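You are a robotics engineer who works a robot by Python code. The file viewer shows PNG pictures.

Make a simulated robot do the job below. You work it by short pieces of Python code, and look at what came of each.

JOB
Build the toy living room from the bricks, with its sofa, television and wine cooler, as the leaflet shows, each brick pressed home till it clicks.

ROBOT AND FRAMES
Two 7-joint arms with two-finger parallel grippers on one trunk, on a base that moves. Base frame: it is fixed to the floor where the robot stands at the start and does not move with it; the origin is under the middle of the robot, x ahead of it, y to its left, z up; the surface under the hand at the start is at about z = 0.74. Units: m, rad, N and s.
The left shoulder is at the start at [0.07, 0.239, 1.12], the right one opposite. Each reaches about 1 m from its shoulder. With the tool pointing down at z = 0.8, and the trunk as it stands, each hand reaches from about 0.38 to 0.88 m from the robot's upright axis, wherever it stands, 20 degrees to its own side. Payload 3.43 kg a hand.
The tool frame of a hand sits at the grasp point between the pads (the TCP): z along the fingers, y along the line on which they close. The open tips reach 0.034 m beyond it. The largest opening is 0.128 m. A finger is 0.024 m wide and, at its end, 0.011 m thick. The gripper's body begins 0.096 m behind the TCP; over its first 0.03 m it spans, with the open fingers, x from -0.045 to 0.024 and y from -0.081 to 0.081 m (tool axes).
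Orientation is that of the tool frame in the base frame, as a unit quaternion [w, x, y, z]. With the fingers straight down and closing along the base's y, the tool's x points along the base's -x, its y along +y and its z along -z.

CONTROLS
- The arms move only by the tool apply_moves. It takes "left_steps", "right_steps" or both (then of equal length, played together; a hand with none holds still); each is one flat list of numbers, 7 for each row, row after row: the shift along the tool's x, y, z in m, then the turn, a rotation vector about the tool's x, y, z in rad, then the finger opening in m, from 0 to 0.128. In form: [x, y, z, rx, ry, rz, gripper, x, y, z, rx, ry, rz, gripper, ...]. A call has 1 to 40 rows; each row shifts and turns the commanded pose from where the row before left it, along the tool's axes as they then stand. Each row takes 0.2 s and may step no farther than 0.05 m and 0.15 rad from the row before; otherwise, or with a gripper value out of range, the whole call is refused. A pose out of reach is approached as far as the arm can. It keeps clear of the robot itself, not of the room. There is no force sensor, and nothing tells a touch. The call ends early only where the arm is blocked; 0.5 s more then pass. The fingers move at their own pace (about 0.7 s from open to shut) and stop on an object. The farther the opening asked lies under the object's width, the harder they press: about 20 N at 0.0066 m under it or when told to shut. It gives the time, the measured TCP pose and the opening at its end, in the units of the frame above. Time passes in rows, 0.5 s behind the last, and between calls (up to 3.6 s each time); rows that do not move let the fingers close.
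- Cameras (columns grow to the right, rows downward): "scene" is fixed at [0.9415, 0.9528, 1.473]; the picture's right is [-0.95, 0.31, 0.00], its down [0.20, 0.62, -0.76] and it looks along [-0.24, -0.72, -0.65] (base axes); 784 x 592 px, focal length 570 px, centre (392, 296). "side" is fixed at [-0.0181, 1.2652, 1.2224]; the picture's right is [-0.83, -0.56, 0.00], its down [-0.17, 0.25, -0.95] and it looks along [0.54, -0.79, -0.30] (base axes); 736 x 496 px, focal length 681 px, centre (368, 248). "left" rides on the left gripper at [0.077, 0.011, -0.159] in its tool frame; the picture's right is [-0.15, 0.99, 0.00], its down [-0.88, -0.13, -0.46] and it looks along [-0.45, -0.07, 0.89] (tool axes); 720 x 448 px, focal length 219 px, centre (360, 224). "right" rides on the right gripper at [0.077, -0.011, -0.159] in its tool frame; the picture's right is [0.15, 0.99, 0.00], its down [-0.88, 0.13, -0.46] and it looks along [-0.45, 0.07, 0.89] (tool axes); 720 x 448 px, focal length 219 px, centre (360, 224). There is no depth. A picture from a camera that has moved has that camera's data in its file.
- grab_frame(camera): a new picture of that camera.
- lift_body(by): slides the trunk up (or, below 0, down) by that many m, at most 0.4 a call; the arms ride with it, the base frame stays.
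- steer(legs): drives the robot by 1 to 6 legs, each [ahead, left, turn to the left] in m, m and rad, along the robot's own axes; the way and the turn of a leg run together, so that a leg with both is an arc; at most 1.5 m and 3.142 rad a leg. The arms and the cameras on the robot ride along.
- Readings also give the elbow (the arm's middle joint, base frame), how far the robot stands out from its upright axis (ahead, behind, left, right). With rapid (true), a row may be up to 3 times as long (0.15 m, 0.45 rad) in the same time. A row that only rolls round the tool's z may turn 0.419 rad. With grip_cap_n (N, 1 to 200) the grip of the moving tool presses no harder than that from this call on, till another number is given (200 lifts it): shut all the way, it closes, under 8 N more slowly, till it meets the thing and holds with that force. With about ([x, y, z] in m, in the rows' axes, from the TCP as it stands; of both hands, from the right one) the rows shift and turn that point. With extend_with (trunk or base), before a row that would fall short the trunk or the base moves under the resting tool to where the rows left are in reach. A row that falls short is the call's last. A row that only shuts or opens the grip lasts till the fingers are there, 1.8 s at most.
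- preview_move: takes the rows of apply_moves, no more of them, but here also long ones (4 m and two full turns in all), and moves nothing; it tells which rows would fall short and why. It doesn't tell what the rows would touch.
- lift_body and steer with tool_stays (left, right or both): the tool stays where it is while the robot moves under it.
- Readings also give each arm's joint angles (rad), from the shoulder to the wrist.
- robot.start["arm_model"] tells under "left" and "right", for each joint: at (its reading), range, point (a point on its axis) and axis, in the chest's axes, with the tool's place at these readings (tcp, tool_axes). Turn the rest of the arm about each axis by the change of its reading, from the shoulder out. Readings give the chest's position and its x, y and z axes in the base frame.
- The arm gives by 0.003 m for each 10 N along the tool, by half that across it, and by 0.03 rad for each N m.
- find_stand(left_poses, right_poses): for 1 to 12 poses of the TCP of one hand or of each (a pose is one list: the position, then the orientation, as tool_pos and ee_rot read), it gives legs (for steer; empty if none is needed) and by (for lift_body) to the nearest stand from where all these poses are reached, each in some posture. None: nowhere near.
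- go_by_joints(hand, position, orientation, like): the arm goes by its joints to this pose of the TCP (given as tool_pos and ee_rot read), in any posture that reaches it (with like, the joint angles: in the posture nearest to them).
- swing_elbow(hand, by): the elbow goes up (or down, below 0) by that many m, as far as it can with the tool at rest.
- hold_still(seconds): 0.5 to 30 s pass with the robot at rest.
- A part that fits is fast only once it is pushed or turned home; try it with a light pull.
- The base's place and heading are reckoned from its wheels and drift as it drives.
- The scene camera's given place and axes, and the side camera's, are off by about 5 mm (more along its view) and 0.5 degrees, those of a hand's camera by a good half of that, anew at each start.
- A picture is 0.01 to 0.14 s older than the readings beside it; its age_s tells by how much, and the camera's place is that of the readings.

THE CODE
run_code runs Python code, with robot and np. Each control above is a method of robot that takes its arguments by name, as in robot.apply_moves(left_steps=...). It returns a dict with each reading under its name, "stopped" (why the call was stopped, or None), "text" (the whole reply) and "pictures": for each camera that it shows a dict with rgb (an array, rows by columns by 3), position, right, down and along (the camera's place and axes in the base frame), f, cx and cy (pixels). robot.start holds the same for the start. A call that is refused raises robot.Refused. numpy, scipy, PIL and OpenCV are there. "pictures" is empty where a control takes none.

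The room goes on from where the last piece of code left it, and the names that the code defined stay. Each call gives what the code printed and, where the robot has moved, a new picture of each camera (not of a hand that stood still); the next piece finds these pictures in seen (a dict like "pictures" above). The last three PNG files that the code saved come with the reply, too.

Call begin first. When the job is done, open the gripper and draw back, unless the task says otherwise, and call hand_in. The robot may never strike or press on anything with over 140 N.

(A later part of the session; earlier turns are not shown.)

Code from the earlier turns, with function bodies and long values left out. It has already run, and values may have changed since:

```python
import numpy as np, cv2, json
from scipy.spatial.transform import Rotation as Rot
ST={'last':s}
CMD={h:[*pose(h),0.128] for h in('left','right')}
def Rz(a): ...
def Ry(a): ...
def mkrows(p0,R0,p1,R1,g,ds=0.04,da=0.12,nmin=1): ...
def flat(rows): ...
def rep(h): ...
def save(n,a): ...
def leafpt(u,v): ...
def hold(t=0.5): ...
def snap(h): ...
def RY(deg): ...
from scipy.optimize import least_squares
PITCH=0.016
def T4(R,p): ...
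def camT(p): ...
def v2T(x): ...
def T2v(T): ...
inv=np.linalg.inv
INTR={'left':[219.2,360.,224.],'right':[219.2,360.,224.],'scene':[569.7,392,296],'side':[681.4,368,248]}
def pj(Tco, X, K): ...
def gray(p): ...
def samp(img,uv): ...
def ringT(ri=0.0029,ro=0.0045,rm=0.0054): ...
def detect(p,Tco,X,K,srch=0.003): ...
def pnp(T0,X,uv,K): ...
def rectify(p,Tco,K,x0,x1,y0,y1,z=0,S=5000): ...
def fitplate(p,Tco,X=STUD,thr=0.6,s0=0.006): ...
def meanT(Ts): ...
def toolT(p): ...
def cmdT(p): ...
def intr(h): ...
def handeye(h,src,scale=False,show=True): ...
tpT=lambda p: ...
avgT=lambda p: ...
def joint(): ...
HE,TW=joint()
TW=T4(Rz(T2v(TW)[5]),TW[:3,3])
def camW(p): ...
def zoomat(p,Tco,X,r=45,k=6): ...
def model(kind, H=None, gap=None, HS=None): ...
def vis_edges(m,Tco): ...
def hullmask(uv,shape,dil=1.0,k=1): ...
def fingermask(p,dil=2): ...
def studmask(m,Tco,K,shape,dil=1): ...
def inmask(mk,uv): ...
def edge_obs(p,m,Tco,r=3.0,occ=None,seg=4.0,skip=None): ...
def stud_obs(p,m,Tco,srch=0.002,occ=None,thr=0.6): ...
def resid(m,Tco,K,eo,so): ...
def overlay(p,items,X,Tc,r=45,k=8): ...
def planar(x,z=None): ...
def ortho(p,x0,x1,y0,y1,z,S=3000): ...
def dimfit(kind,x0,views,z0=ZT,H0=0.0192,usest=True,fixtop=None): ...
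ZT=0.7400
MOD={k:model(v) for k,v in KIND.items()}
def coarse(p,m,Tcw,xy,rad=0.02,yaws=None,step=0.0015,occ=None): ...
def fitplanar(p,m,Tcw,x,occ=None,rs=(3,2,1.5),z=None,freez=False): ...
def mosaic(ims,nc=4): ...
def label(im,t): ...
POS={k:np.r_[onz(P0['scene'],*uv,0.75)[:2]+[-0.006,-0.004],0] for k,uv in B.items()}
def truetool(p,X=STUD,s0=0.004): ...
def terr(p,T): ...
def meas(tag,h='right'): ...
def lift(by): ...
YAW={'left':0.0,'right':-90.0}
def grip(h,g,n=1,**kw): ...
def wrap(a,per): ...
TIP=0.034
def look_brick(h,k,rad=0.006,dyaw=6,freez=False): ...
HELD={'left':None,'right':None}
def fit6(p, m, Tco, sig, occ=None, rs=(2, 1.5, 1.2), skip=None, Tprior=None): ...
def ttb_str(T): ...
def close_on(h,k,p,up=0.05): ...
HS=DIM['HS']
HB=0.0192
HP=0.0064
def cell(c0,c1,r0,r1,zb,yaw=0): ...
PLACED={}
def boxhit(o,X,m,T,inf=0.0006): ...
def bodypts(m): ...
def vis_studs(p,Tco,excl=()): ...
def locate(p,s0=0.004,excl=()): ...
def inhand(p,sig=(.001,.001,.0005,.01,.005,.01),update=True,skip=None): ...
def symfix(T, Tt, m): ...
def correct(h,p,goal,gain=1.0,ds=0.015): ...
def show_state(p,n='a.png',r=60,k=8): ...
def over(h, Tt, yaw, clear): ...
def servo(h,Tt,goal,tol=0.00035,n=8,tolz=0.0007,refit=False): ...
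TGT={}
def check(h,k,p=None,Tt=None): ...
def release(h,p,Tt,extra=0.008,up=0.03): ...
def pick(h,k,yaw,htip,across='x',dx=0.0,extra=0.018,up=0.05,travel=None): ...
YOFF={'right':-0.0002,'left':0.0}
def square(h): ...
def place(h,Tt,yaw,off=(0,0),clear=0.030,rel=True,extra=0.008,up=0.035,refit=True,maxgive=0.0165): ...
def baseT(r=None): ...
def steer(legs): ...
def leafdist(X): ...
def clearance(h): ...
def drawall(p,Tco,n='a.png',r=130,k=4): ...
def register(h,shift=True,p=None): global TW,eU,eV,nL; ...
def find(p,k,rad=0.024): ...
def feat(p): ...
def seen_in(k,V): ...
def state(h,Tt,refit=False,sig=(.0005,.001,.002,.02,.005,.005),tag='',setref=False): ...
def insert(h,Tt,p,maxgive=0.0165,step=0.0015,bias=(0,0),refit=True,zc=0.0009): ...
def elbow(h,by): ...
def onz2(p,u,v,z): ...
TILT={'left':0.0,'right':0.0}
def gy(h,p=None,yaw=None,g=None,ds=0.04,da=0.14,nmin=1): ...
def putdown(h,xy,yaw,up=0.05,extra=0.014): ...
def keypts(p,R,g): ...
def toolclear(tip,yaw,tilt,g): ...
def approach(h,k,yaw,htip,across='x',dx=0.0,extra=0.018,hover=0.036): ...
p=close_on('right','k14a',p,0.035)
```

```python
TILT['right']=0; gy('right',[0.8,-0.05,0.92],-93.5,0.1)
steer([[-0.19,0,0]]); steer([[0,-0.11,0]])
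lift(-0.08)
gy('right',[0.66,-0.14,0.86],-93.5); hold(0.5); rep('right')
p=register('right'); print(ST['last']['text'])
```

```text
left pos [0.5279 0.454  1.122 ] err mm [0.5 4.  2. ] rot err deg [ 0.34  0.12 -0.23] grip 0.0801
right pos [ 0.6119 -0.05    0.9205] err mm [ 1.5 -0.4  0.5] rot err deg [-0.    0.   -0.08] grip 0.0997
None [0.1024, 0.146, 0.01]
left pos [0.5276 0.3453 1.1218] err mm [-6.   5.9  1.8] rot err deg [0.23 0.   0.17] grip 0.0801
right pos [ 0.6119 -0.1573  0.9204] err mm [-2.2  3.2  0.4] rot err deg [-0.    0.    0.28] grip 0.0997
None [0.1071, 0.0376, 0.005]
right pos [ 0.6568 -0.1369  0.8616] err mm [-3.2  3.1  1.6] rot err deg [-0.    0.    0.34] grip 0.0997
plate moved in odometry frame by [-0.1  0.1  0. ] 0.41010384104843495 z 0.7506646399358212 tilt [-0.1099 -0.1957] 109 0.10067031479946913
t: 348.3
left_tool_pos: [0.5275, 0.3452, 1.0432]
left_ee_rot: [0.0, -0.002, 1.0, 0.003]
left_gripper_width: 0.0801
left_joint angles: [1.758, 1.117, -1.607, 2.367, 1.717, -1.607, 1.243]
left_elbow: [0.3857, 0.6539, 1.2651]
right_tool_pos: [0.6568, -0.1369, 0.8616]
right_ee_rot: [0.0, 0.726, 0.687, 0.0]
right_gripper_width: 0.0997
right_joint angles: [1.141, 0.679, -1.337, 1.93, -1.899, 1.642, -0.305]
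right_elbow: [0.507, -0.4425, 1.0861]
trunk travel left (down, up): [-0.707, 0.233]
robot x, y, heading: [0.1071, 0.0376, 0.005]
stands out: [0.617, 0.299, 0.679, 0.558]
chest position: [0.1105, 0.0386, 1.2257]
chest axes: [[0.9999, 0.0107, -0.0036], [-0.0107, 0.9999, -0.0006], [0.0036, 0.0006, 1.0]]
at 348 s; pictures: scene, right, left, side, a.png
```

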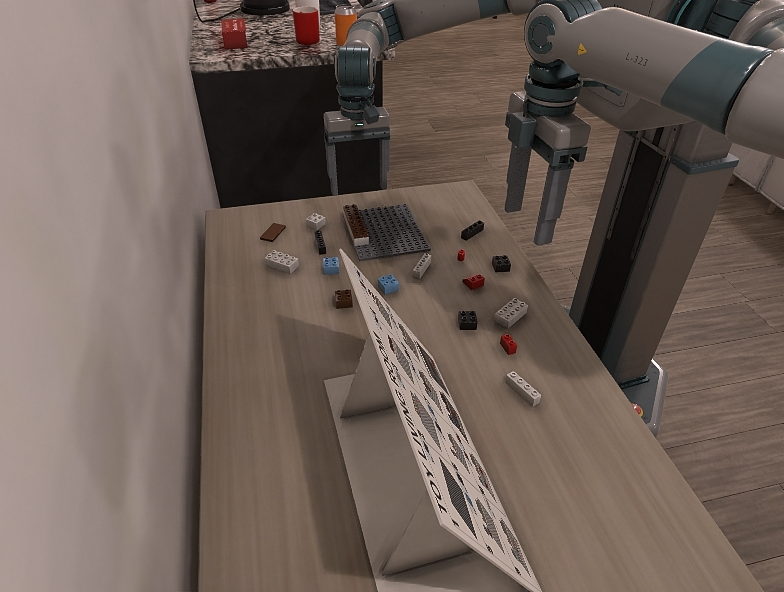

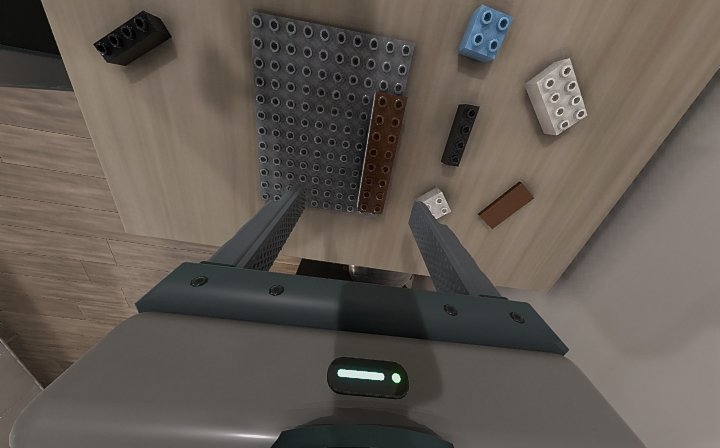

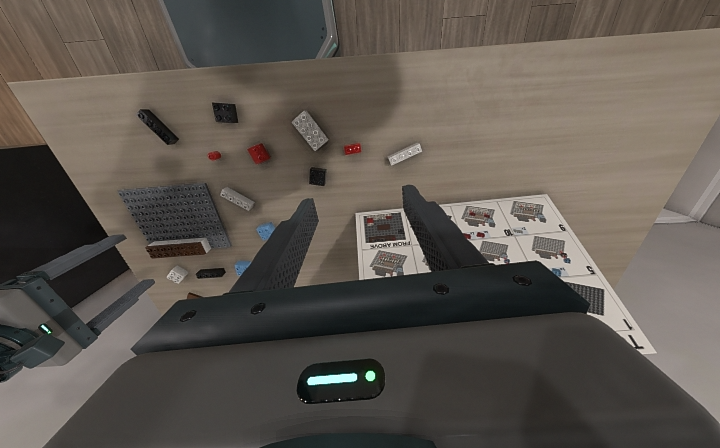

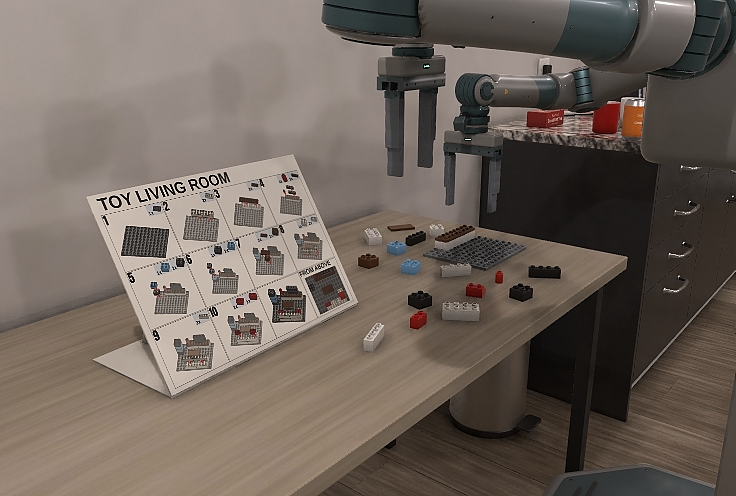

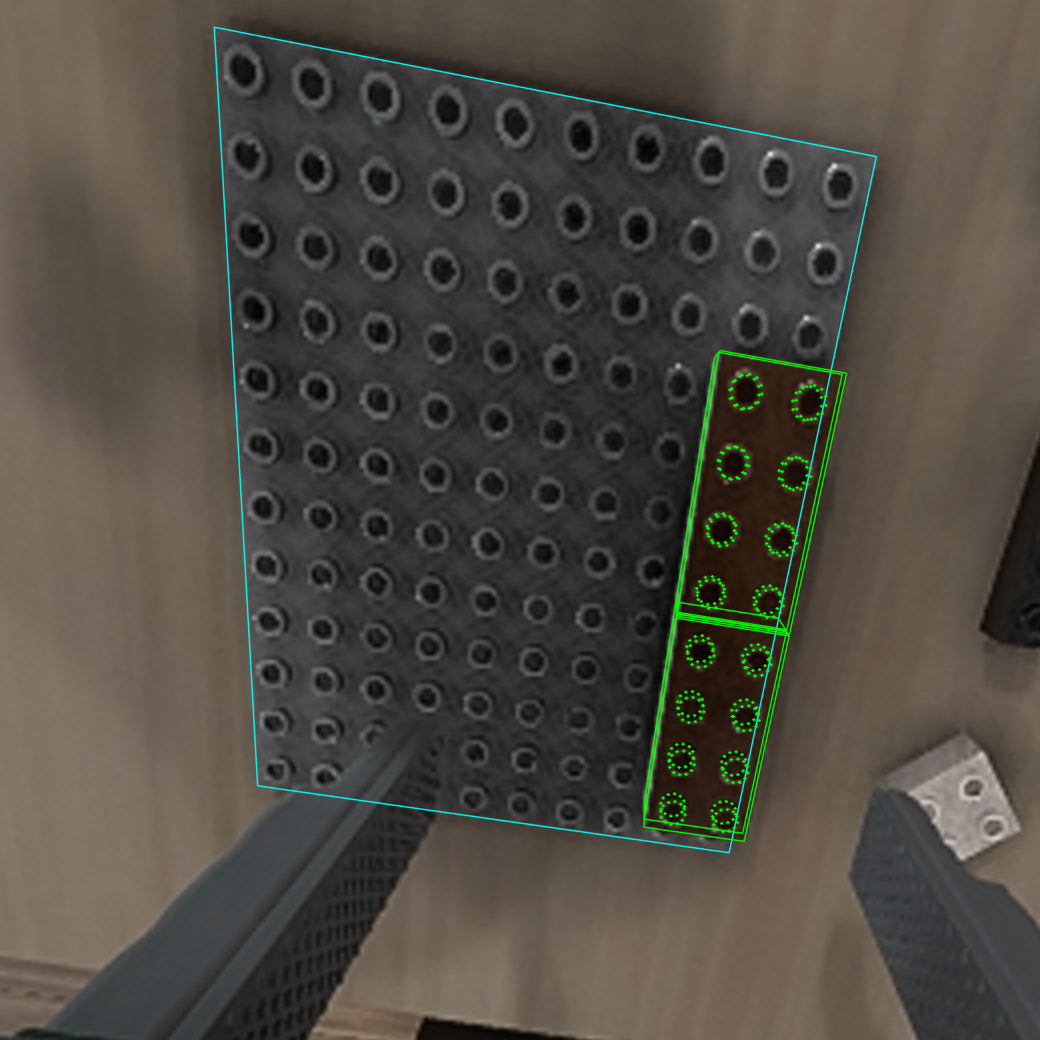

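```python
def rebase(h):
    p=snap(h); T=avgT(p); dy=np.degrees(Rot.from_matrix(T[:3,:3]@CMD[h][1].T).as_rotvec()[2])
    CMD[h][0]=T[:3,3].copy(); CMD[h][1]=Rz(np.radians(dy))@CMD[h][1]; YAW[h]+=dy
rebase('right');rebase('left')
def sigs(h,along,close,z,pitch,roll,yaw):
    ax=np.argmax(abs(HELD[h]['T'][1,:2]))   # brick axis along the closing line
    return (close,along,z,pitch,roll,yaw) if ax==0 else (along,close,z,roll,pitch,yaw)
def square(h):
    T=HELD[h]['T'].copy(); R=T[:3,:3]
    ax=np.argmax(abs(R[1,:2])); v=R[:,ax]*np.sign(R[1,ax]); c=np.cross(v,[0,1,0]); n=np.linalg.norm(c)
    if n>1e-9: R=Rot.from_rotvec(c/n*np.arcsin(min(1,n))).as_matrix()@R
    T[:3,:3]=R; T[1,3]=YOFF[h]; HELD[h]['T']=T
def pick(h,k,yaw,htip,across='x',dx=0.0,extra=0.018,up=0.05,travel=0.0,hover=0.036):
    zt=max(CMD[h][0][2],travel)
    if zt>CMD[h][0][2]: gy(h,np.r_[CMD[h][0][:2],zt],ds=0.02)
    m=MOD[k]; w=2*(m['a'] if across=='x' else m['b'])
    gy(h,np.r_[POS[k][:2]-RY(yaw)[:2,0]*dx,zt],yaw,w+extra,ds=0.035)
    p=approach(h,k,yaw,htip,across,dx,extra,hover); ov=p['ov']
    p=close_on(h,k,p,up); square(h); Tcb,inf=inhand(p,sigs(h,.0006,.00015,.0003,.004,.002,.002)); print(inf,ttb_str(HELD[h]['T']))
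    save('a.png',np.hstack([ov,overlay(p,[(m,Tcb,(0,255,0))],[0,0,0.01],Tcb,50,6)])); return p
def state(h,Tt,refit=False,tag='',setref=False):
    p=snap(h); Tco=locate(p); H_=HELD[h]; m=MOD[H_['k']]
    Tcb=inv(HE[h])@H_['T']; sl=np.zeros(6)
    if refit:
        cur,inf=inhand(p,sigs(h,.0003,.0003,.002,.012,.004,.004),update=False)
        if setref or 'ref' not in H_: H_['ref']=cur
        sl=T2v(inv(H_['ref'])@cur)
    p['slip']=sl
    Tpb=inv(Tco)@Tcb; Tt=symfix(Tpb,Tt,m)
    e=Tpb[:3,3]-Tt[:3,3]; rv=np.degrees(Rot.from_matrix(Tpb[:3,:3]@Tt[:3,:3].T).as_rotvec())
    Tw=camW(p)@Tco; tz=(TW@inv(Tco)@inv(HE[h]))[2,3]
    p.update(Tpb=Tpb,Tcb=Tcb,e_=e,rv=rv,Tt=Tt,Tw=Tw,give=tz-p['cp'][2],tz=tz)
    print(tag,'err',np.round(e*1000,2),'rot',np.round(rv,1),'n',p['n'],'give %.1f'%(p['give']*1000),'plate',np.round((Tw[:2,3]-TW[:2,3])*1000,1),*(('slip',np.round(sl[:3]*1000,1),np.round(np.degrees(sl[3:]),1)) if refit else ()))
    return p
def correct(h,p,goal,gain=1.0,ds=0.015):
    d=TW[:3,:3]@(np.array(goal)-p['e_']); d[:2]*=gain; dy=-p['rv'][2]*(gain*0.8 if abs(p['rv'][2])>0.3 else 0)
    arm=RY(YAW[h])@HELD[h]['T'][:3,3]; d-=(Rz(np.radians(dy))@arm-arm)
    gy(h,CMD[h][0]+d,YAW[h]+dy,ds=ds)
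def servo(h,Tt,goal,tol=0.00035,n=8,tolz=0.0008,refit=False):
    for i in range(n):
        p=state(h,Tt,tag='servo',refit=refit); d=p['e_']-goal
        if np.abs(d[:2]).max()<tol and abs(d[2])<tolz and abs(p['rv'][2])<0.4: return p
        assert np.linalg.norm(d[:2])<0.008
        correct(h,p,goal,1.0 if np.linalg.norm(d[:2])>0.0015 else 0.65)
    return state(h,Tt,tag='servo end',refit=refit)
def release(h,p,Tt,extra=0.008,up=0.03):
    k=HELD[h]['k']; g=ST['last'][h+'_gripper_width']
    gy(h,CMD[h][0]+[0,0,max(0,p['give']-p.get('g0',0.0005)-0.001)],ds=0.004); q=state(h,Tt,True,tag='unloaded')
    grip(h,g+0.001+extra); hold(0.5); HELD[h]=None; PLACED[k]=Tt
    gy(h,CMD[h][0]+[0,0,up],ds=0.01)
    return check(h,k)
def insert(h,Tt,p,maxgive=0.0165,step=0.0015,bias=(0,0),refit=True,zc=0.0009):
    if refit: p=state(h,Tt,True,tag='ref',setref=True)
    g0=p['give']
    for i in range(24):
        z=p['e_'][2]; gv=p['give']-g0
        d=-TW[:3,:3]@np.r_[p['e_'][:2]-bias,0]*(0.5 if z>0.0042 and gv<0.0015 else 0)
        gy(h,CMD[h][0]+d+[0,0,-(step if gv<0.002 else 0.002)]); p=state(h,Tt,refit,tag='down'); p['g0']=g0
        z1=p['e_'][2]; gv1=p['give']-g0
        if refit and (p['slip'][2]>0.0018 or abs(p['slip'][3:5]).max()>0.04): print('slip'); return p,False
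        if (z1<zc and gv1>0.0012) or (gv>0.002 and z-z1>0.002 and z1<0.0016): print('CLICK'); return p,True
        if z1>0.0042 and gv1>0.004: print('sits on top'); return p,False
        if gv1>maxgive: print('max give'); return p,False
    return p,False
p=pick('right','k14a',-93.2,0.008,travel=0.85)
```

```text
k14a it 0 d [ 2.  -0.3  0.4] dyaw -0.14 {'ne': 37, 'ns': 4, 'med': 0.1}
k14a it 1 d [ -1.3   0.1 -24.8] dyaw -0.13 {'ne': 36, 'ns': 4, 'med': 0.07}
k14a it 2 d [-0.4  0.2 -1.7] dyaw 0.17 {'ne': 42, 'ns': 4, 'med': 0.13}
k14a it 3 d [ 0.1 -0.2 -0.6] dyaw 0.46 {'ne': 39, 'ns': 4, 'med': 0.12}
before pos [-0.15  0.06 42.59] yaw 89.54 tilt(x,y) [-0.23  0.08]
grip 0.0148
{'ne': 22, 'ns': 2, 'med': 0.08, 'dx': array([ 0.06,  1.09, -0.02, -0.08,  0.01,  0.03]), 'sd': array([0.08, 0.15, 0.29, 0.21, 0.11, 0.1 ])} pos [ 0.94 -0.14 42.61] yaw 89.97 tilt(x,y) [-0.14  0.01]
at 357 s; pictures: scene, right, side, a.png
```

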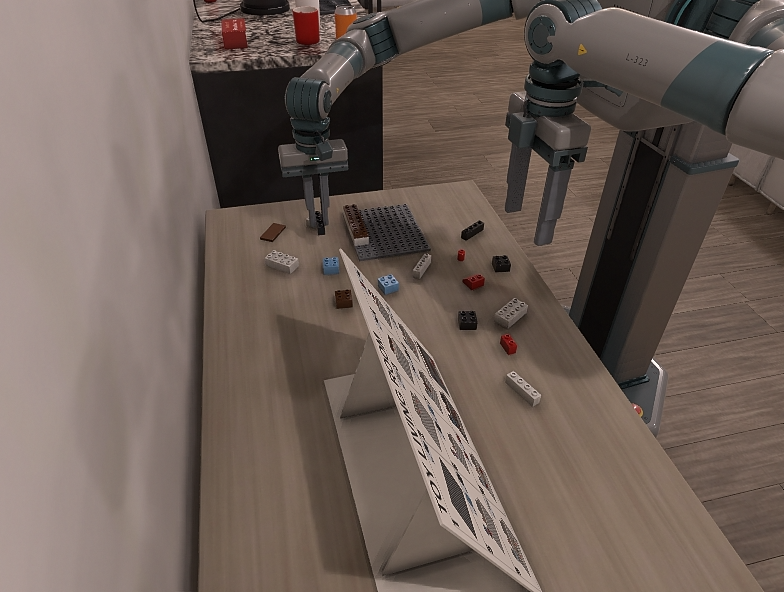

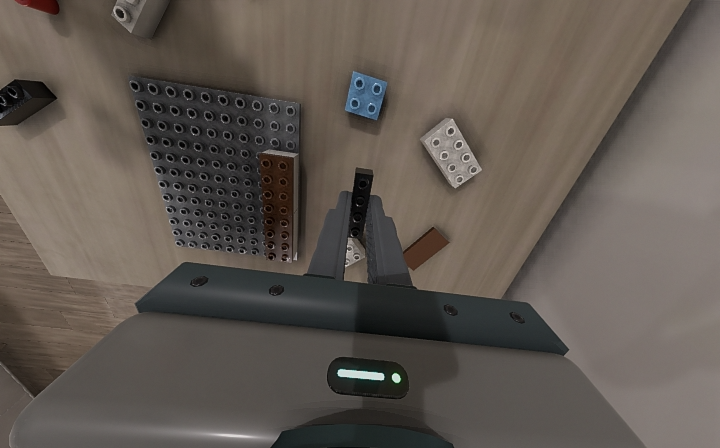

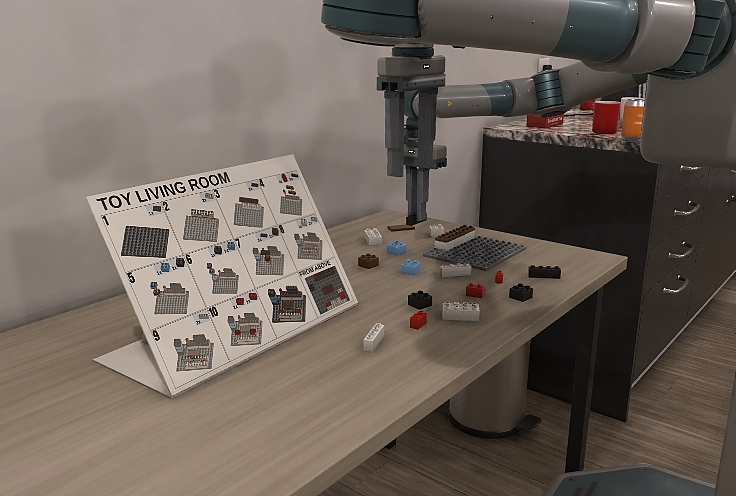

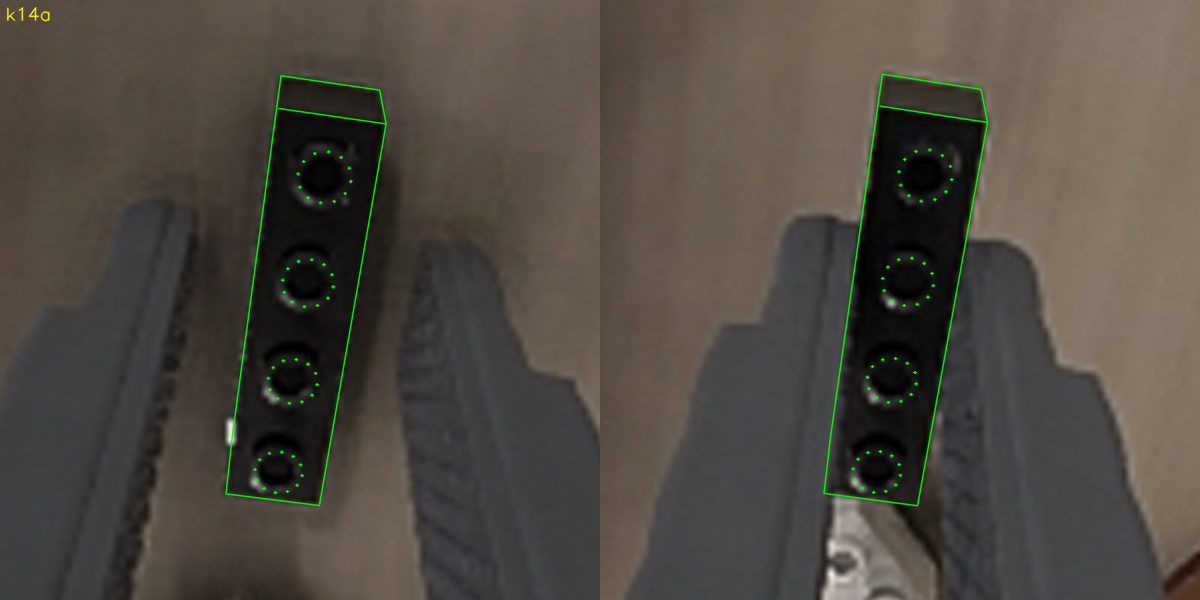

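```python
TGT['k14a']=cell(6,9,0,0,HB+HP)
p,ok=place('right',TGT['k14a'],-90,clear=0.015)
```

```text
servo err [ 0.35  0.24 13.64] rot [0.4 0.3 0. ] n 104 give -1.4 plate [1.1 0.3]
servo err [-0.06  0.1   6.17] rot [0.4 0.3 0. ] n 104 give -1.4 plate [0.3 0.5]
ref err [-0.06  0.1   6.17] rot [0.4 0.3 0. ] n 104 give -1.4 plate [0.3 0.5] slip [0. 0. 0.] [-0.  0.  0.]
down err [-0.04 -0.39  4.8 ] rot [ 0.4  0.3 -0. ] n 104 give -1.3 plate [0.1 0. ] slip [-0.   0.  -0.2] [0. 0. 0.]
down err [ 0.07 -0.02  3.63] rot [0.4 0.2 0.1] n 104 give -0.9 plate [1.3 0.2] slip [ 0.  -0.  -0.1] [ 0. -0. -0.]
down err [ 0.12 -0.03  3.38] rot [0.4 0.2 0.1] n 104 give 0.3 plate [1.3 0.2] slip [ 0.   0.  -0.2] [ 0. -0. -0.]
down err [ 0.15 -0.04  3.15] rot [0.4 0.2 0.1] n 104 give 1.6 plate [-0.  -0.2] slip [ 0.   0.  -0.1] [ 0. -0. -0.]
down err [ 0.15 -0.05  2.9 ] rot [0.4 0.1 0.1] n 104 give 3.3 plate [-0.4 -0.2] slip [-0.   0.   0.1] [-0.1 -0.   0. ]
down err [ 0.16 -0.04  0.63] rot [0.4 0.2 0.1] n 105 give 3.1 plate [ 1.1 -0. ] slip [0. 0. 0.] [-0. -0. -0.]
CLICK
unloaded err [ 0.14 -0.03  0.63] rot [0.4 0.3 0.1] n 105 give -0.4 plate [ 1.1 -0.1] slip [-0.   0.   0.1] [-0.1 -0.   0. ]
check k14a {'ne': 35, 'ns': 4, 'med': 0.1, 'dx': array([0.08, 0.04, 1.7 , 0.  , 0.25, 0.01]), 'sd': array([0.16, 0.26, 0.75, 0.42, 0.43, 0.15])}
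at 366 s; pictures: scene, right, side, a.png, b.png
```

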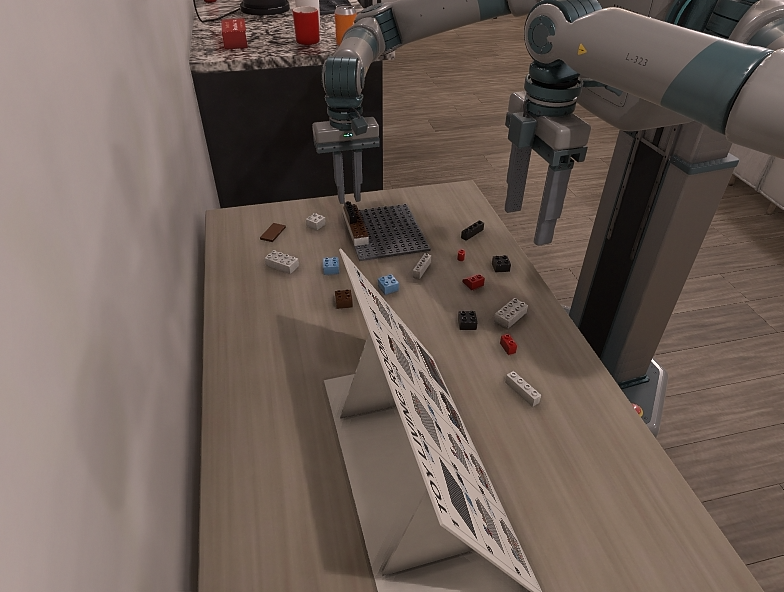

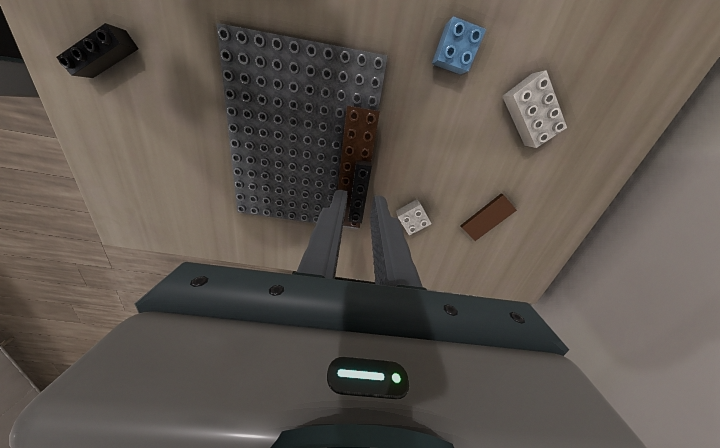

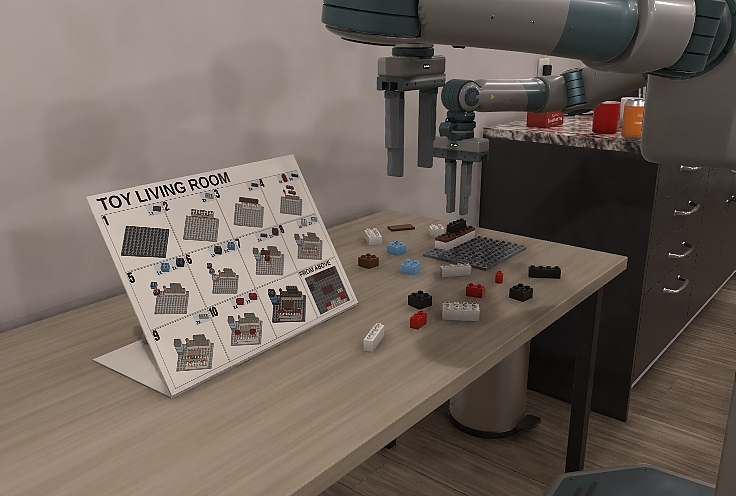

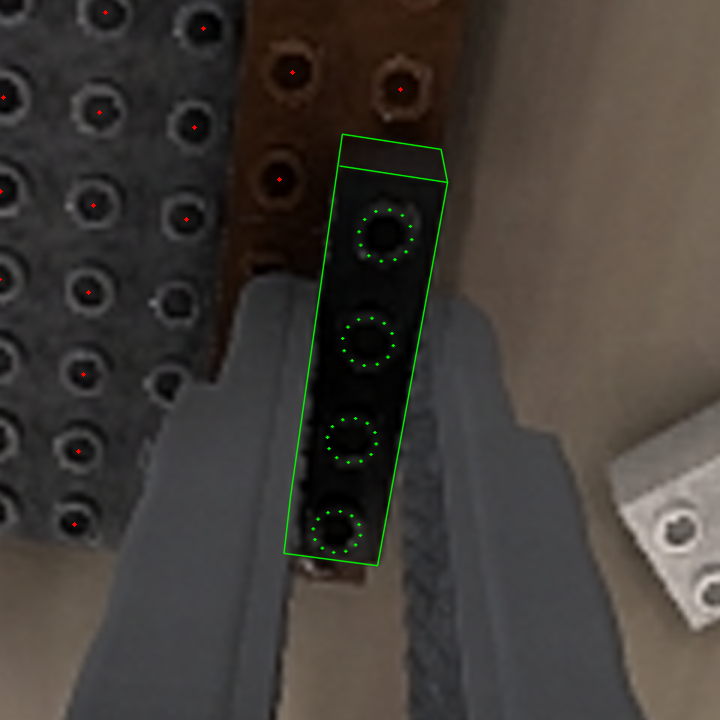

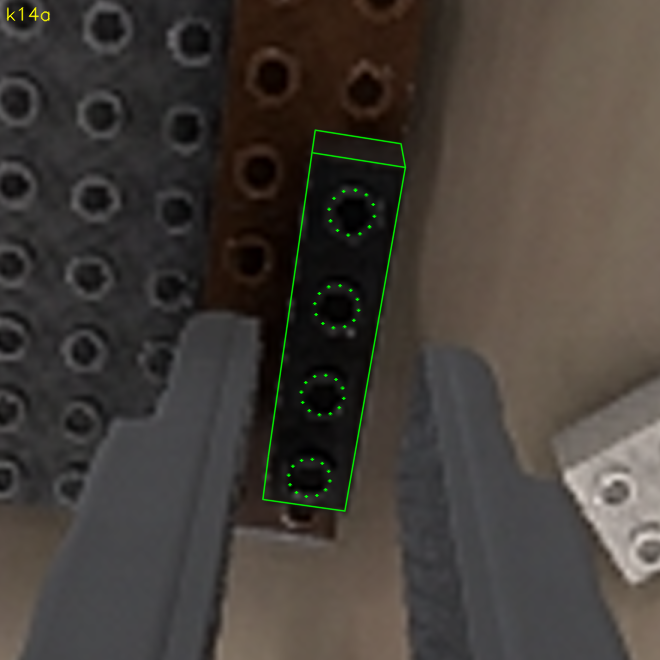

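```python
def hidden_by(p,Tco,k):
    # mask of image regions covered by other placed parts that stand nearer than part k
    K=INTR[p['h']]; mk=fingermask(p,1); return mk
def checkall(p,keys=None,n='a.png',r=70,kz=7,ctr=None):
    Tco=locate(p); K=INTR[p['h']]; o=inv(Tco)[:3,3]; occ=fingermask(p,1); res={}
    for k in keys or PLACED:
        m=MOD[k];T=PLACED[k]; Tc=Tco@T
        def visible(X):
            Xp=X@T[:3,:3].T+T[:3,3]; Xp=Xp+(o-Xp)/np.linalg.norm(o-Xp,axis=-1,keepdims=True)*0.0015; ok=np.ones(len(X),bool)
            for k2,T2 in PLACED.items():
                if k2==k: continue
                m2=dict(MOD[k2]); 
                if T2[2,3]<T[2,3]-0.001 and abs(T2[2,3]+m2['H']-T[2,3])<0.001: m2['HS']=0
                ok&=~boxhit(o,Xp,m2,T2,0.0001)
            return ok
        x=np.zeros(3)
        for rr in(3,2,1.2):
            Tk=Tc@v2T([0,0,x[0],x[1],x[2],0]); eo=edge_obs(p,m,Tk,rr,occ); so=stud_obs(p,m,Tk,0.002,occ)
            i,j=eo[:,0].astype(int),eo[:,1].astype(int); X=m['V'][i]+(m['V'][j]-m['V'][i])*eo[:,2:3]
            eo=eo[visible(X)&(X[:,2]>0.002)]
            if len(so): so=so[visible(m['st'][so[:,0].astype(int)]+[0,0,0.0003])]
            if len(eo)+len(so)<4: break
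            R_=least_squares(lambda x:np.r_[resid(m,Tc@v2T([0,0,x[0],x[1],x[2],0]),K,eo,so),x[1:]/0.02*0.3],x,loss='cauchy',f_scale=0.3,x_scale=[1e-3,.02,.02]); x=R_.x
        res[k]=x; print('%-6s dz %.2f tilt %s  ne %d ns %d'%(k,x[0]*1000,np.round(np.degrees(x[1:]),1),len(eo),len(so)))
    if ctr is None: ctr=np.mean([PLACED[k][:3,3] for k in keys or PLACED],0)+[0,0,0.01]
    im=zoomat(p,Tco,ctr,r,kz)[0]; save(n,im); return res
gy('right',[0.6,-0.1,0.86],-30,0.1)
TILT['right']=-45; gy('right',[0.63,-0.1,0.86],-3); hold(0.5); rep('right')
p=snap('right'); res=checkall(p,r=80,kz=8)
```

```text
right pos [ 0.6316 -0.1007  0.8584] err mm [ 1.6 -0.7 -1.6] rot err deg [-0.22 -0.07 -0.07] grip 0.0995
w24a   dz 0.61 tilt [0.1 0.2]  ne 21 ns 0
w24c   dz 0.41 tilt [0.1 0.3]  ne 16 ns 0
brp1   dz 0.86 tilt [-0.3 -0.1]  ne 18 ns 3
brp2   dz 0.23 tilt [-0.4 -0.3]  ne 13 ns 7
k14a   dz 1.03 tilt [-0.   0.2]  ne 19 ns 4
at 370 s; pictures: scene, right, side, a.png
```

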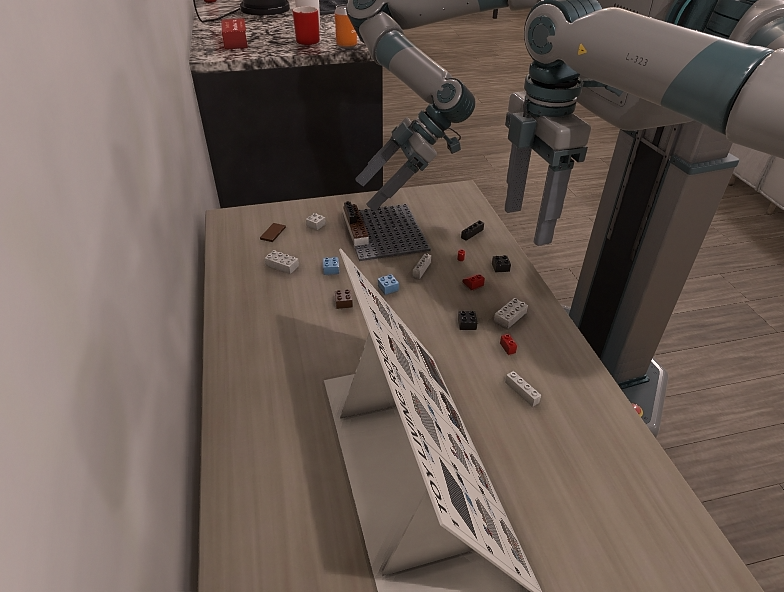

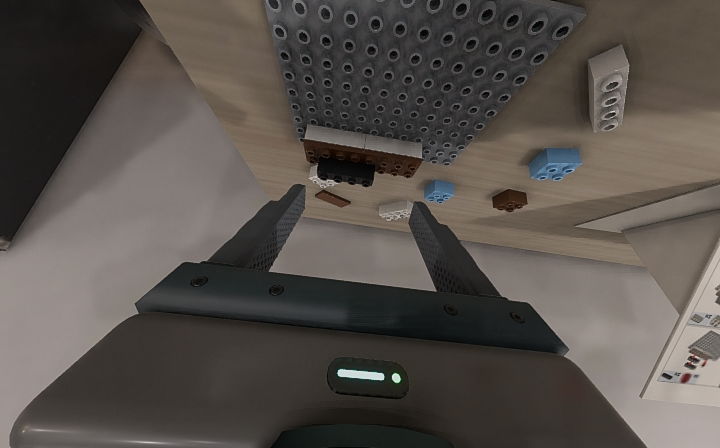

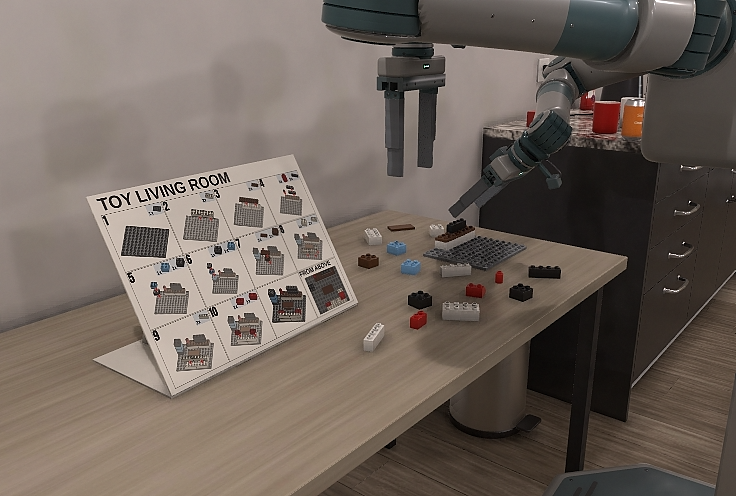

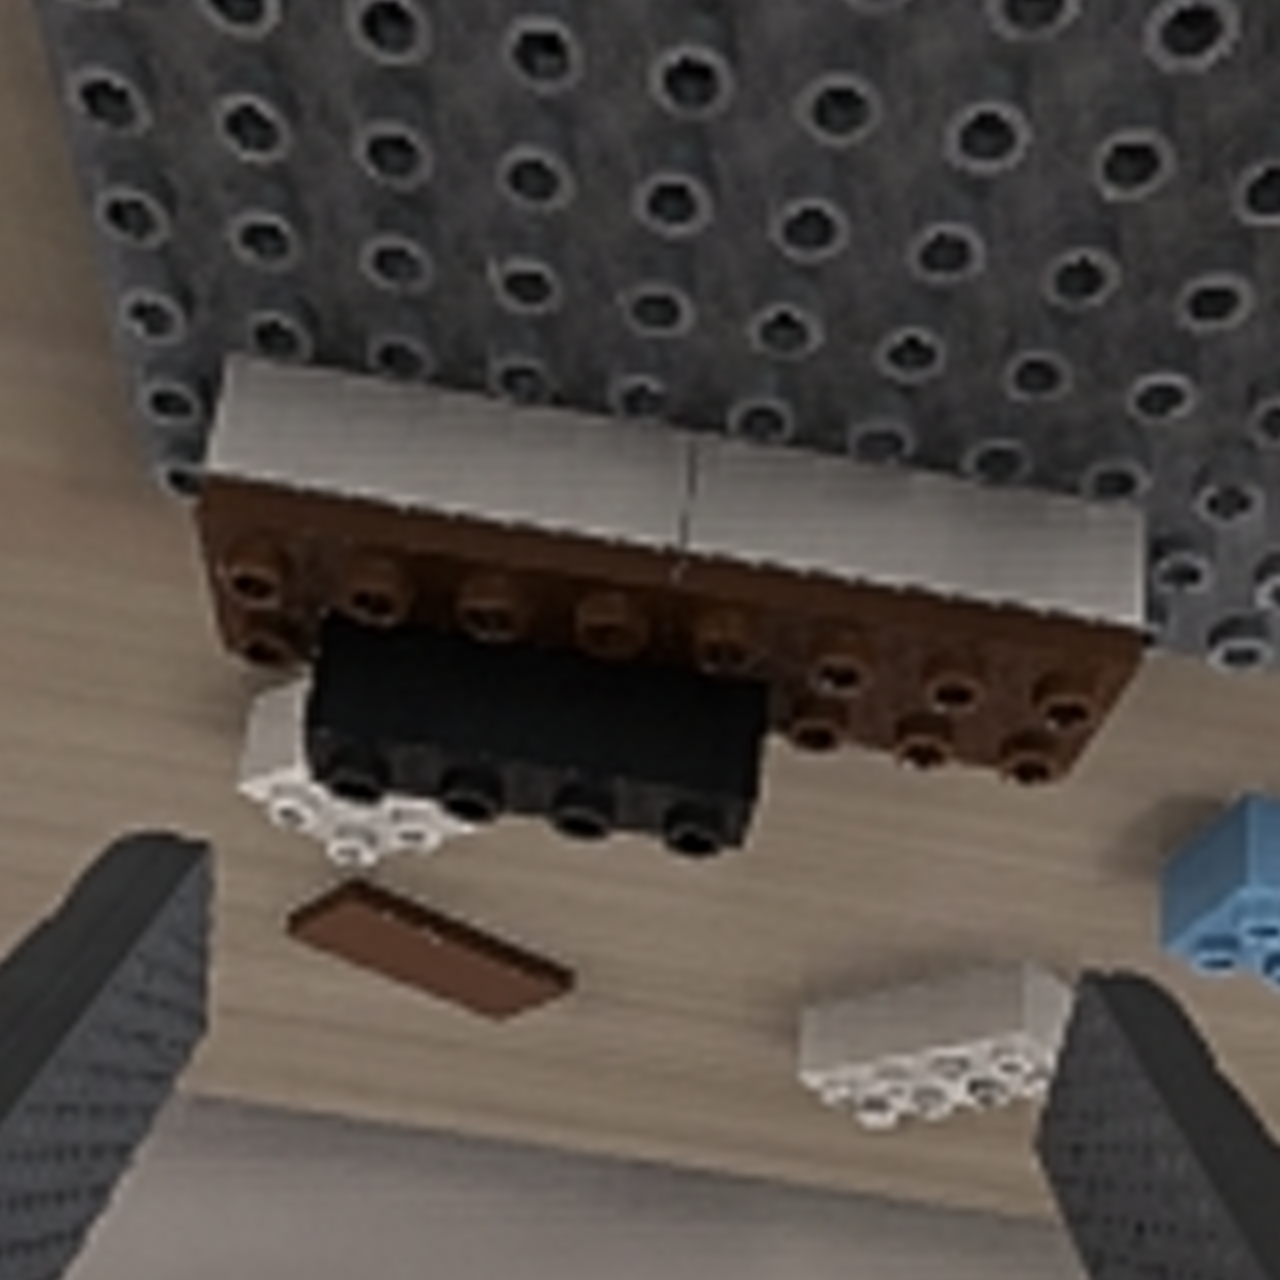

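```python
def tipstate(h,tag=''):
    p=snap(h); Tco=locate(p); Tt=inv(Tco)@inv(HE[h]); tip=Tt[:3,3]+Tt[:3,2]*TIP
    p['tip']=tip; p['give']=(TW@Tt)[2,3]-p['cp'][2]; return p
def presstop(h,pt,yaw,force=45,g=0.0,clear=0.012):
    # pt: point in plate frame (top surface to be pressed)
    pt=np.array(pt,float); w=(TW@np.r_[pt,1])[:3]+[0,0,TIP]; yaw=yaw+np.degrees(T2v(TW)[5])
    z=max(CMD[h][0][2],w[2]+clear); gy(h,np.r_[w[:2],z],yaw,g,ds=0.03); gy(h,w+[0,0,clear],ds=0.015); hold(0.5)
    for i in range(3):
        p=tipstate(h); d=pt+[0,0,0.003]-p['tip']
        if np.linalg.norm(d)<0.0008: break
        gy(h,CMD[h][0]+TW[:3,:3]@d,ds=0.005)
    p=tipstate(h); g0=p['give']; log=[]
    for i in range(16):
        gy(h,CMD[h][0]+[0,0,-0.002]); p=tipstate(h); F=(p['give']-g0)/0.0003
        log.append('%.0fN %.2f'%(F,(p['tip'][2]-pt[2])*1000))
        if F>force-3: break
    print('xy',np.round((p['tip']-pt)[:2]*1000,1),' | '.join(log))
    gy(h,CMD[h][0]+[0,0,p['give']-g0-0.002],ds=0.005); p=tipstate(h); print('eased %.0fN %.2f'%((p['give']-g0)/0.0003,(p['tip'][2]-pt[2])*1000))
    gy(h,CMD[h][0]+[0,0,0.022],ds=0.01)
TILT['right']=0; gy('right',[0.64,-0.11,0.87],-60,0.0)
presstop('right',TGT['k14a'][:3,3]+[0,0,HB+HS],-90)
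presstop('right',cell(3,5,0,1,HB+HP)[:3,3]+[0,0.008,HS],-90,force=25)
```

```text
xy [ 0.7 -0.9] 1N 1.32 | 6N 0.93 | 12N 0.90 | 19N 0.72 | 24N 0.38 | 31N 0.36 | 37N 0.27 | 43N 0.16
eased 6N 0.04
xy [-0.6  0.1] 0N 1.55 | 4N 0.50 | 10N 0.47 | 17N 0.49 | 23N 0.43
eased 7N 0.44
at 389 s; pictures: scene, right, side
```

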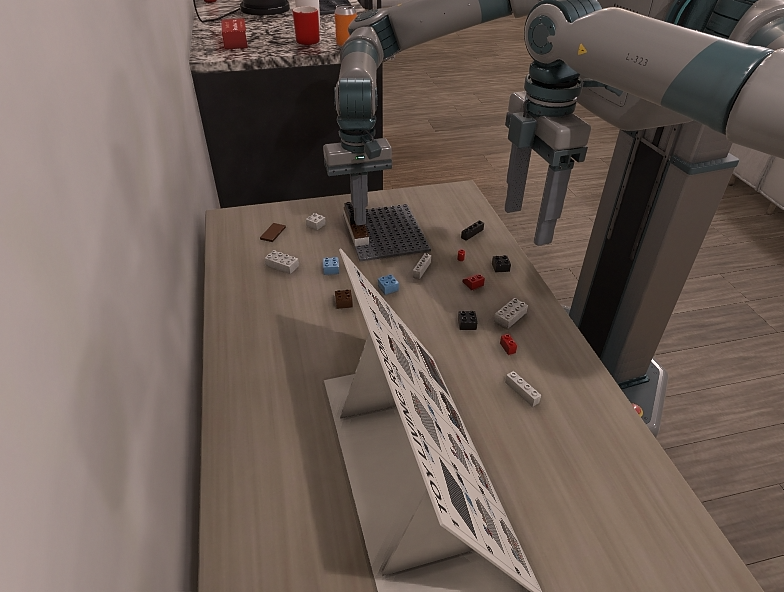

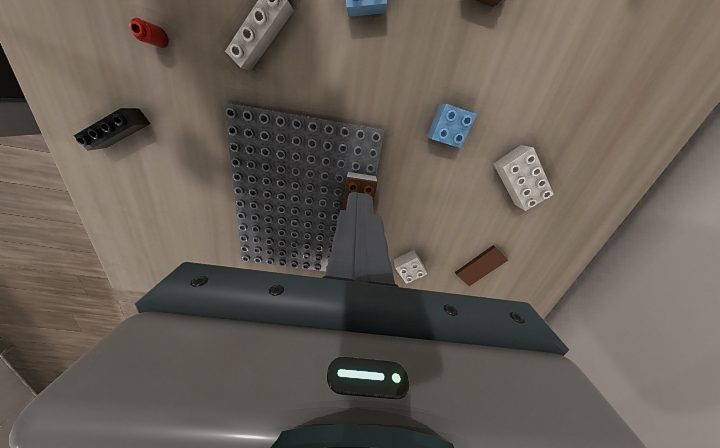

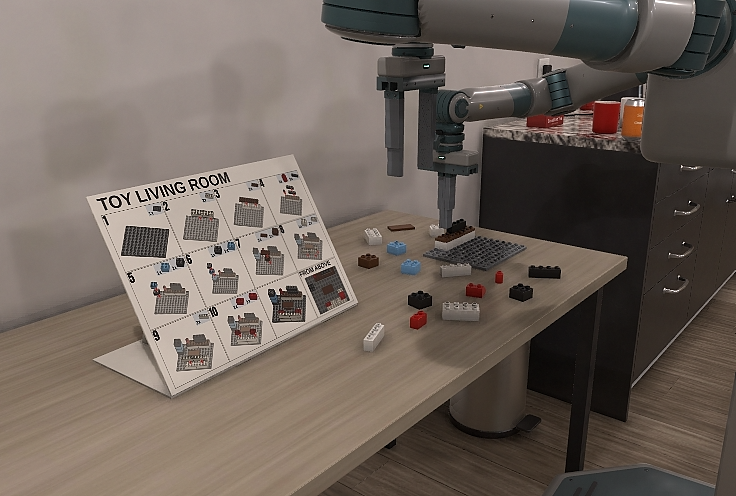

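```python
def pp(c,r,ztop): return np.array([(4.5-r)*PITCH,(5.5-c)*PITCH,ztop])   # ztop: stud-top height above the baseplate's stud tops
presstop('right',pp(4.4,0.5,HB+HP),-90,force=62)
presstop('right',pp(3.5,0.5,HB+HP),-90,force=55)
gy('right',CMD['right'][0]+[0,0,0.02])
presstop('right',pp(8.5,0,2*HB+HP),-90,force=62)
presstop('right',pp(6.5,0,2*HB+HP),-90,force=55)
presstop('right',pp(8.5,1.4,HB+HP),-90,force=55,clear=0.012)
gy('right',CMD['right'][0]+[0,0,0.03])
```

```text
xy [0.7 0.4] 1N 1.54 | 4N 0.30 | 11N 0.28 | 17N 0.26 | 24N 0.28 | 30N 0.25 | 37N 0.21 | 44N 0.21 | 50N 0.19 | 57N 0.20 | 63N 0.14
eased 7N 0.21
xy [-0.8  0.3] 1N 1.50 | 4N 0.28 | 11N 0.28 | 17N 0.27 | 24N 0.23 | 30N 0.19 | 37N 0.17 | 44N 0.20 | 50N 0.19 | 57N 0.13
eased 7N 0.29
xy [-0.2  0.6] 2N 1.98 | 2N 0.15 | 8N -0.03 | 15N -0.05 | 21N -0.08 | 28N -0.15 | 35N -0.14 | 41N -0.12 | 48N -0.13 | 54N -0.20 | 61N -0.18
eased 7N -0.05
xy [-0.6  0.4] 0N 0.19 | 7N 0.13 | 13N 0.09 | 20N 0.08 | 26N 0.07 | 33N 0.02 | 40N 0.03 | 46N 0.04 | 53N 0.05
eased 7N 0.12
xy [ 0.5 -0. ] 1N 0.74 | 5N 0.15 | 12N 0.13 | 19N 0.13 | 25N -0.08 | 31N -0.09 | 38N -0.10 | 44N -0.10 | 51N -0.18 | 57N -0.21
eased 7N -0.06
at 441 s; pictures: scene, right, side
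```

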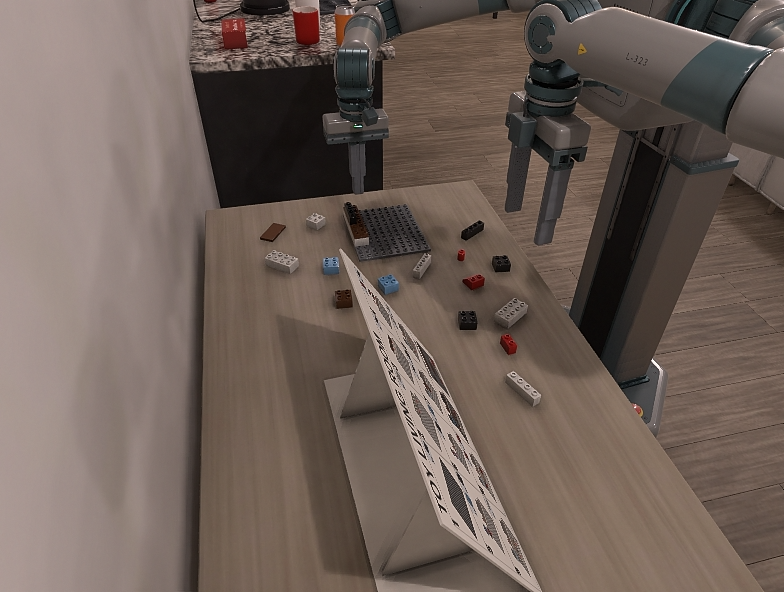

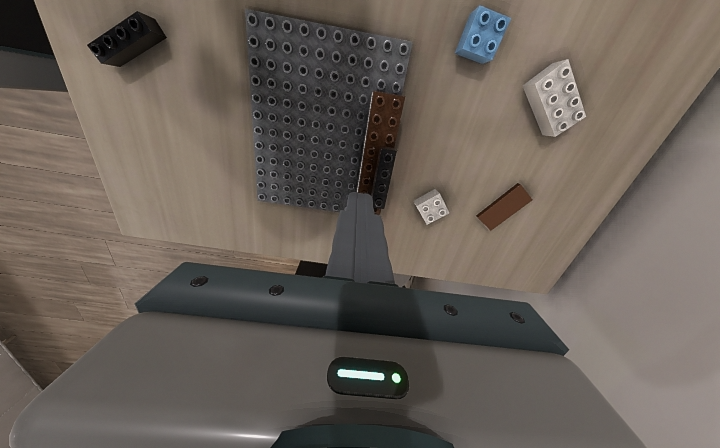

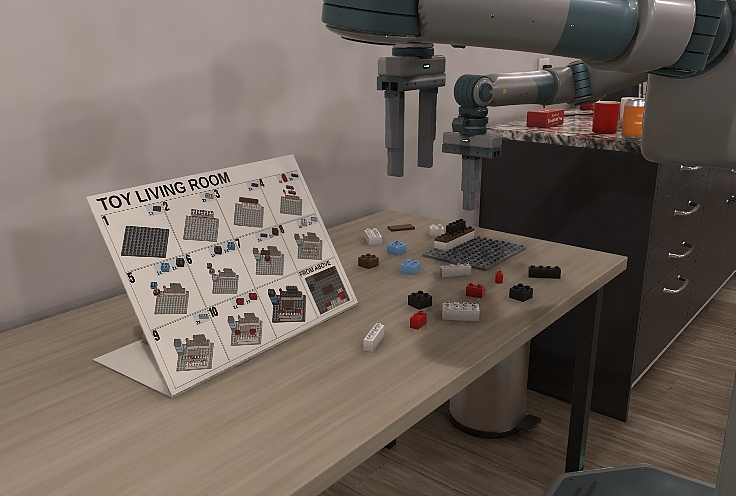

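```python
def follow(h,Tt,p,force=42,refit=True):
    g0=p['g0']
    for i in range(10):
        if (p['give']-g0)/0.0003>force-3: break
        gy(h,CMD[h][0]+[0,0,-0.002]); p=state(h,Tt,refit,tag='home'); p['g0']=g0
        if refit and (p['slip'][2]>0.0015): print('slipping, stop'); break
    return p
def place(h,Tt,yaw,off=(0,0),clear=0.015,rel=True,extra=0.008,up=0.03,refit=True,maxgive=0.0165,force=42,tol=0.0004):
    off=np.array(off,float); k=HELD[h]['k']
    over(h,T4(np.eye(3),[*off,0])@Tt,yaw,clear)
    if off.any() or clear>0.016:
        p=servo(h,Tt,np.r_[off,clear],tol=0.0006,n=4,tolz=0.002)
        correct(h,p,np.r_[off,0.010],0.5,ds=0.006)
    p=servo(h,Tt,np.r_[off*0.15,0.0062],tol=tol)
    p,ok=insert(h,Tt,p,bias=off*0.1,refit=refit,maxgive=maxgive)
    if ok: p=follow(h,Tt,p,force,refit)
    show_state(p,'a.png',60,6)
    if ok and rel:
        q=release(h,p,Tt,extra,up); save('b.png',q['ov'])
    return p,ok
def preview_path(h,pts):
    p0,R0,g=CMD[h]; rows=[]
    for p1,yaw in pts:
        p1=np.array(p1,float); rows+=mkrows(p0,R0,p1,RY(yaw),g,0.1,0.3); p0,R0=p1,RY(yaw)
    print(robot.preview_move(**{h+'_steps':flat(rows)})['text'])
print(POS['k14b'][:2],np.degrees(POS['k14b'][2]))
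preview_path('right',[([0.424,-0.018,0.86],-153),([0.424,-0.018,0.78],-153)])
```

```text
[ 0.4238 -0.0193] 117.22310990948064
every row is in reach
at 441 s; pictures: scene, side
```

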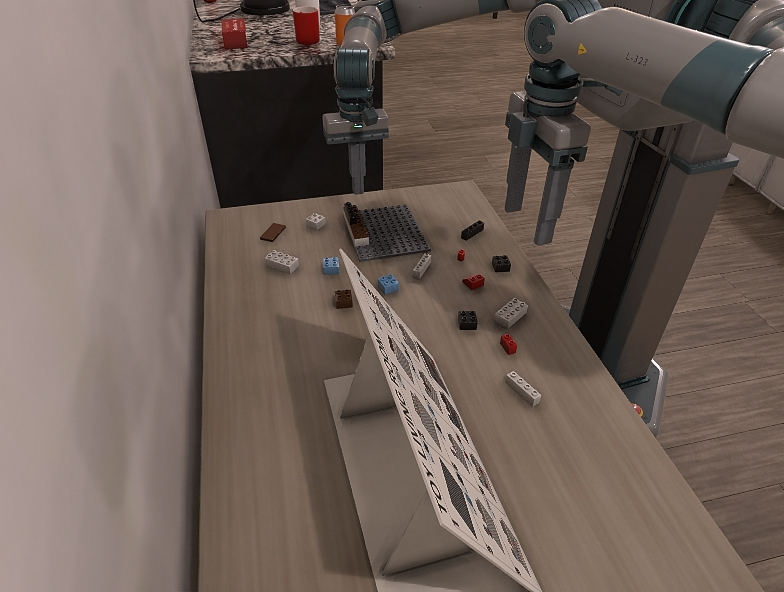

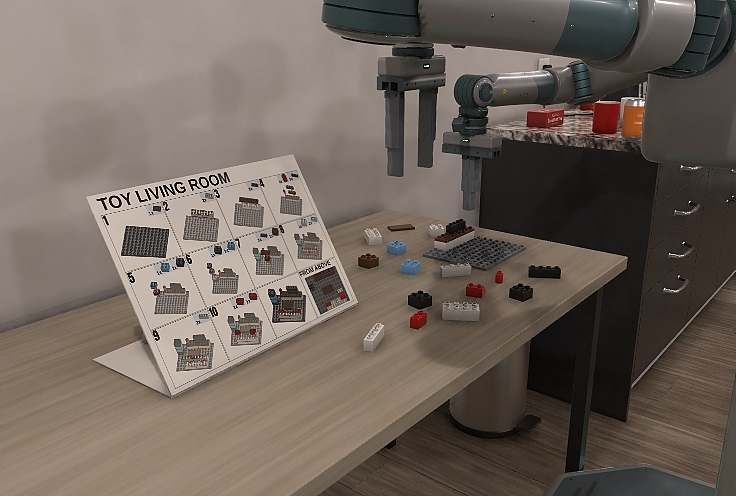

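```python
ZTRAV=0.89
def over(h,Tt,yaw,clear):
    Twt=TW@Tt; yaw=yaw+np.degrees(T2v(TW)[5]); pt=Twt[:3,3]+[0,0,clear]-RY(yaw)@HELD[h]['T'][:3,3]
    z=max(pt[2],ZTRAV)
    if z>CMD[h][0][2]+0.002: gy(h,np.r_[CMD[h][0][:2],z],ds=0.025)
    gy(h,np.r_[pt[:2],z],yaw,ds=0.03); hold(0.5)
    p=state(h,Tt,tag='high'); correct(h,p,[0,0,clear+0.004 if p['e_'][2]>clear+0.004 else p['e_'][2]],ds=0.015)
    hold(0.5)
p=pick('right','k14b',-152.8,0.008,travel=ZTRAV)
```

```text
k14b it 0 d [1.7 1.4 0.9] dyaw 0.44 {'ne': 37, 'ns': 2, 'med': 0.06}
k14b it 1 d [ -0.3  -0.9 -25.2] dyaw 0.09 {'ne': 37, 'ns': 3, 'med': 0.1}
k14b it 2 d [ 0.7  0.3 -3. ] dyaw -0.16 {'ne': 42, 'ns': 2, 'med': 0.09}
k14b it 3 d [-0.3  0.2  0.3] dyaw -0.08 {'ne': 44, 'ns': 1, 'med': 0.09}
before pos [-0.15 -0.25 41.74] yaw -89.92 tilt(x,y) [-0.17 -0.1 ]
grip 0.0142
{'ne': 20, 'ns': 1, 'med': 0.09, 'dx': array([-0.05,  0.62,  0.06, -0.01,  0.  ,  0.02]), 'sd': array([0.09, 0.16, 0.29, 0.22, 0.11, 0.11])} pos [-0.77 -0.15 41.69] yaw -90.02 tilt(x,y) [-0.18 -0.  ]
at 451 s; pictures: scene, right, side, a.png
```

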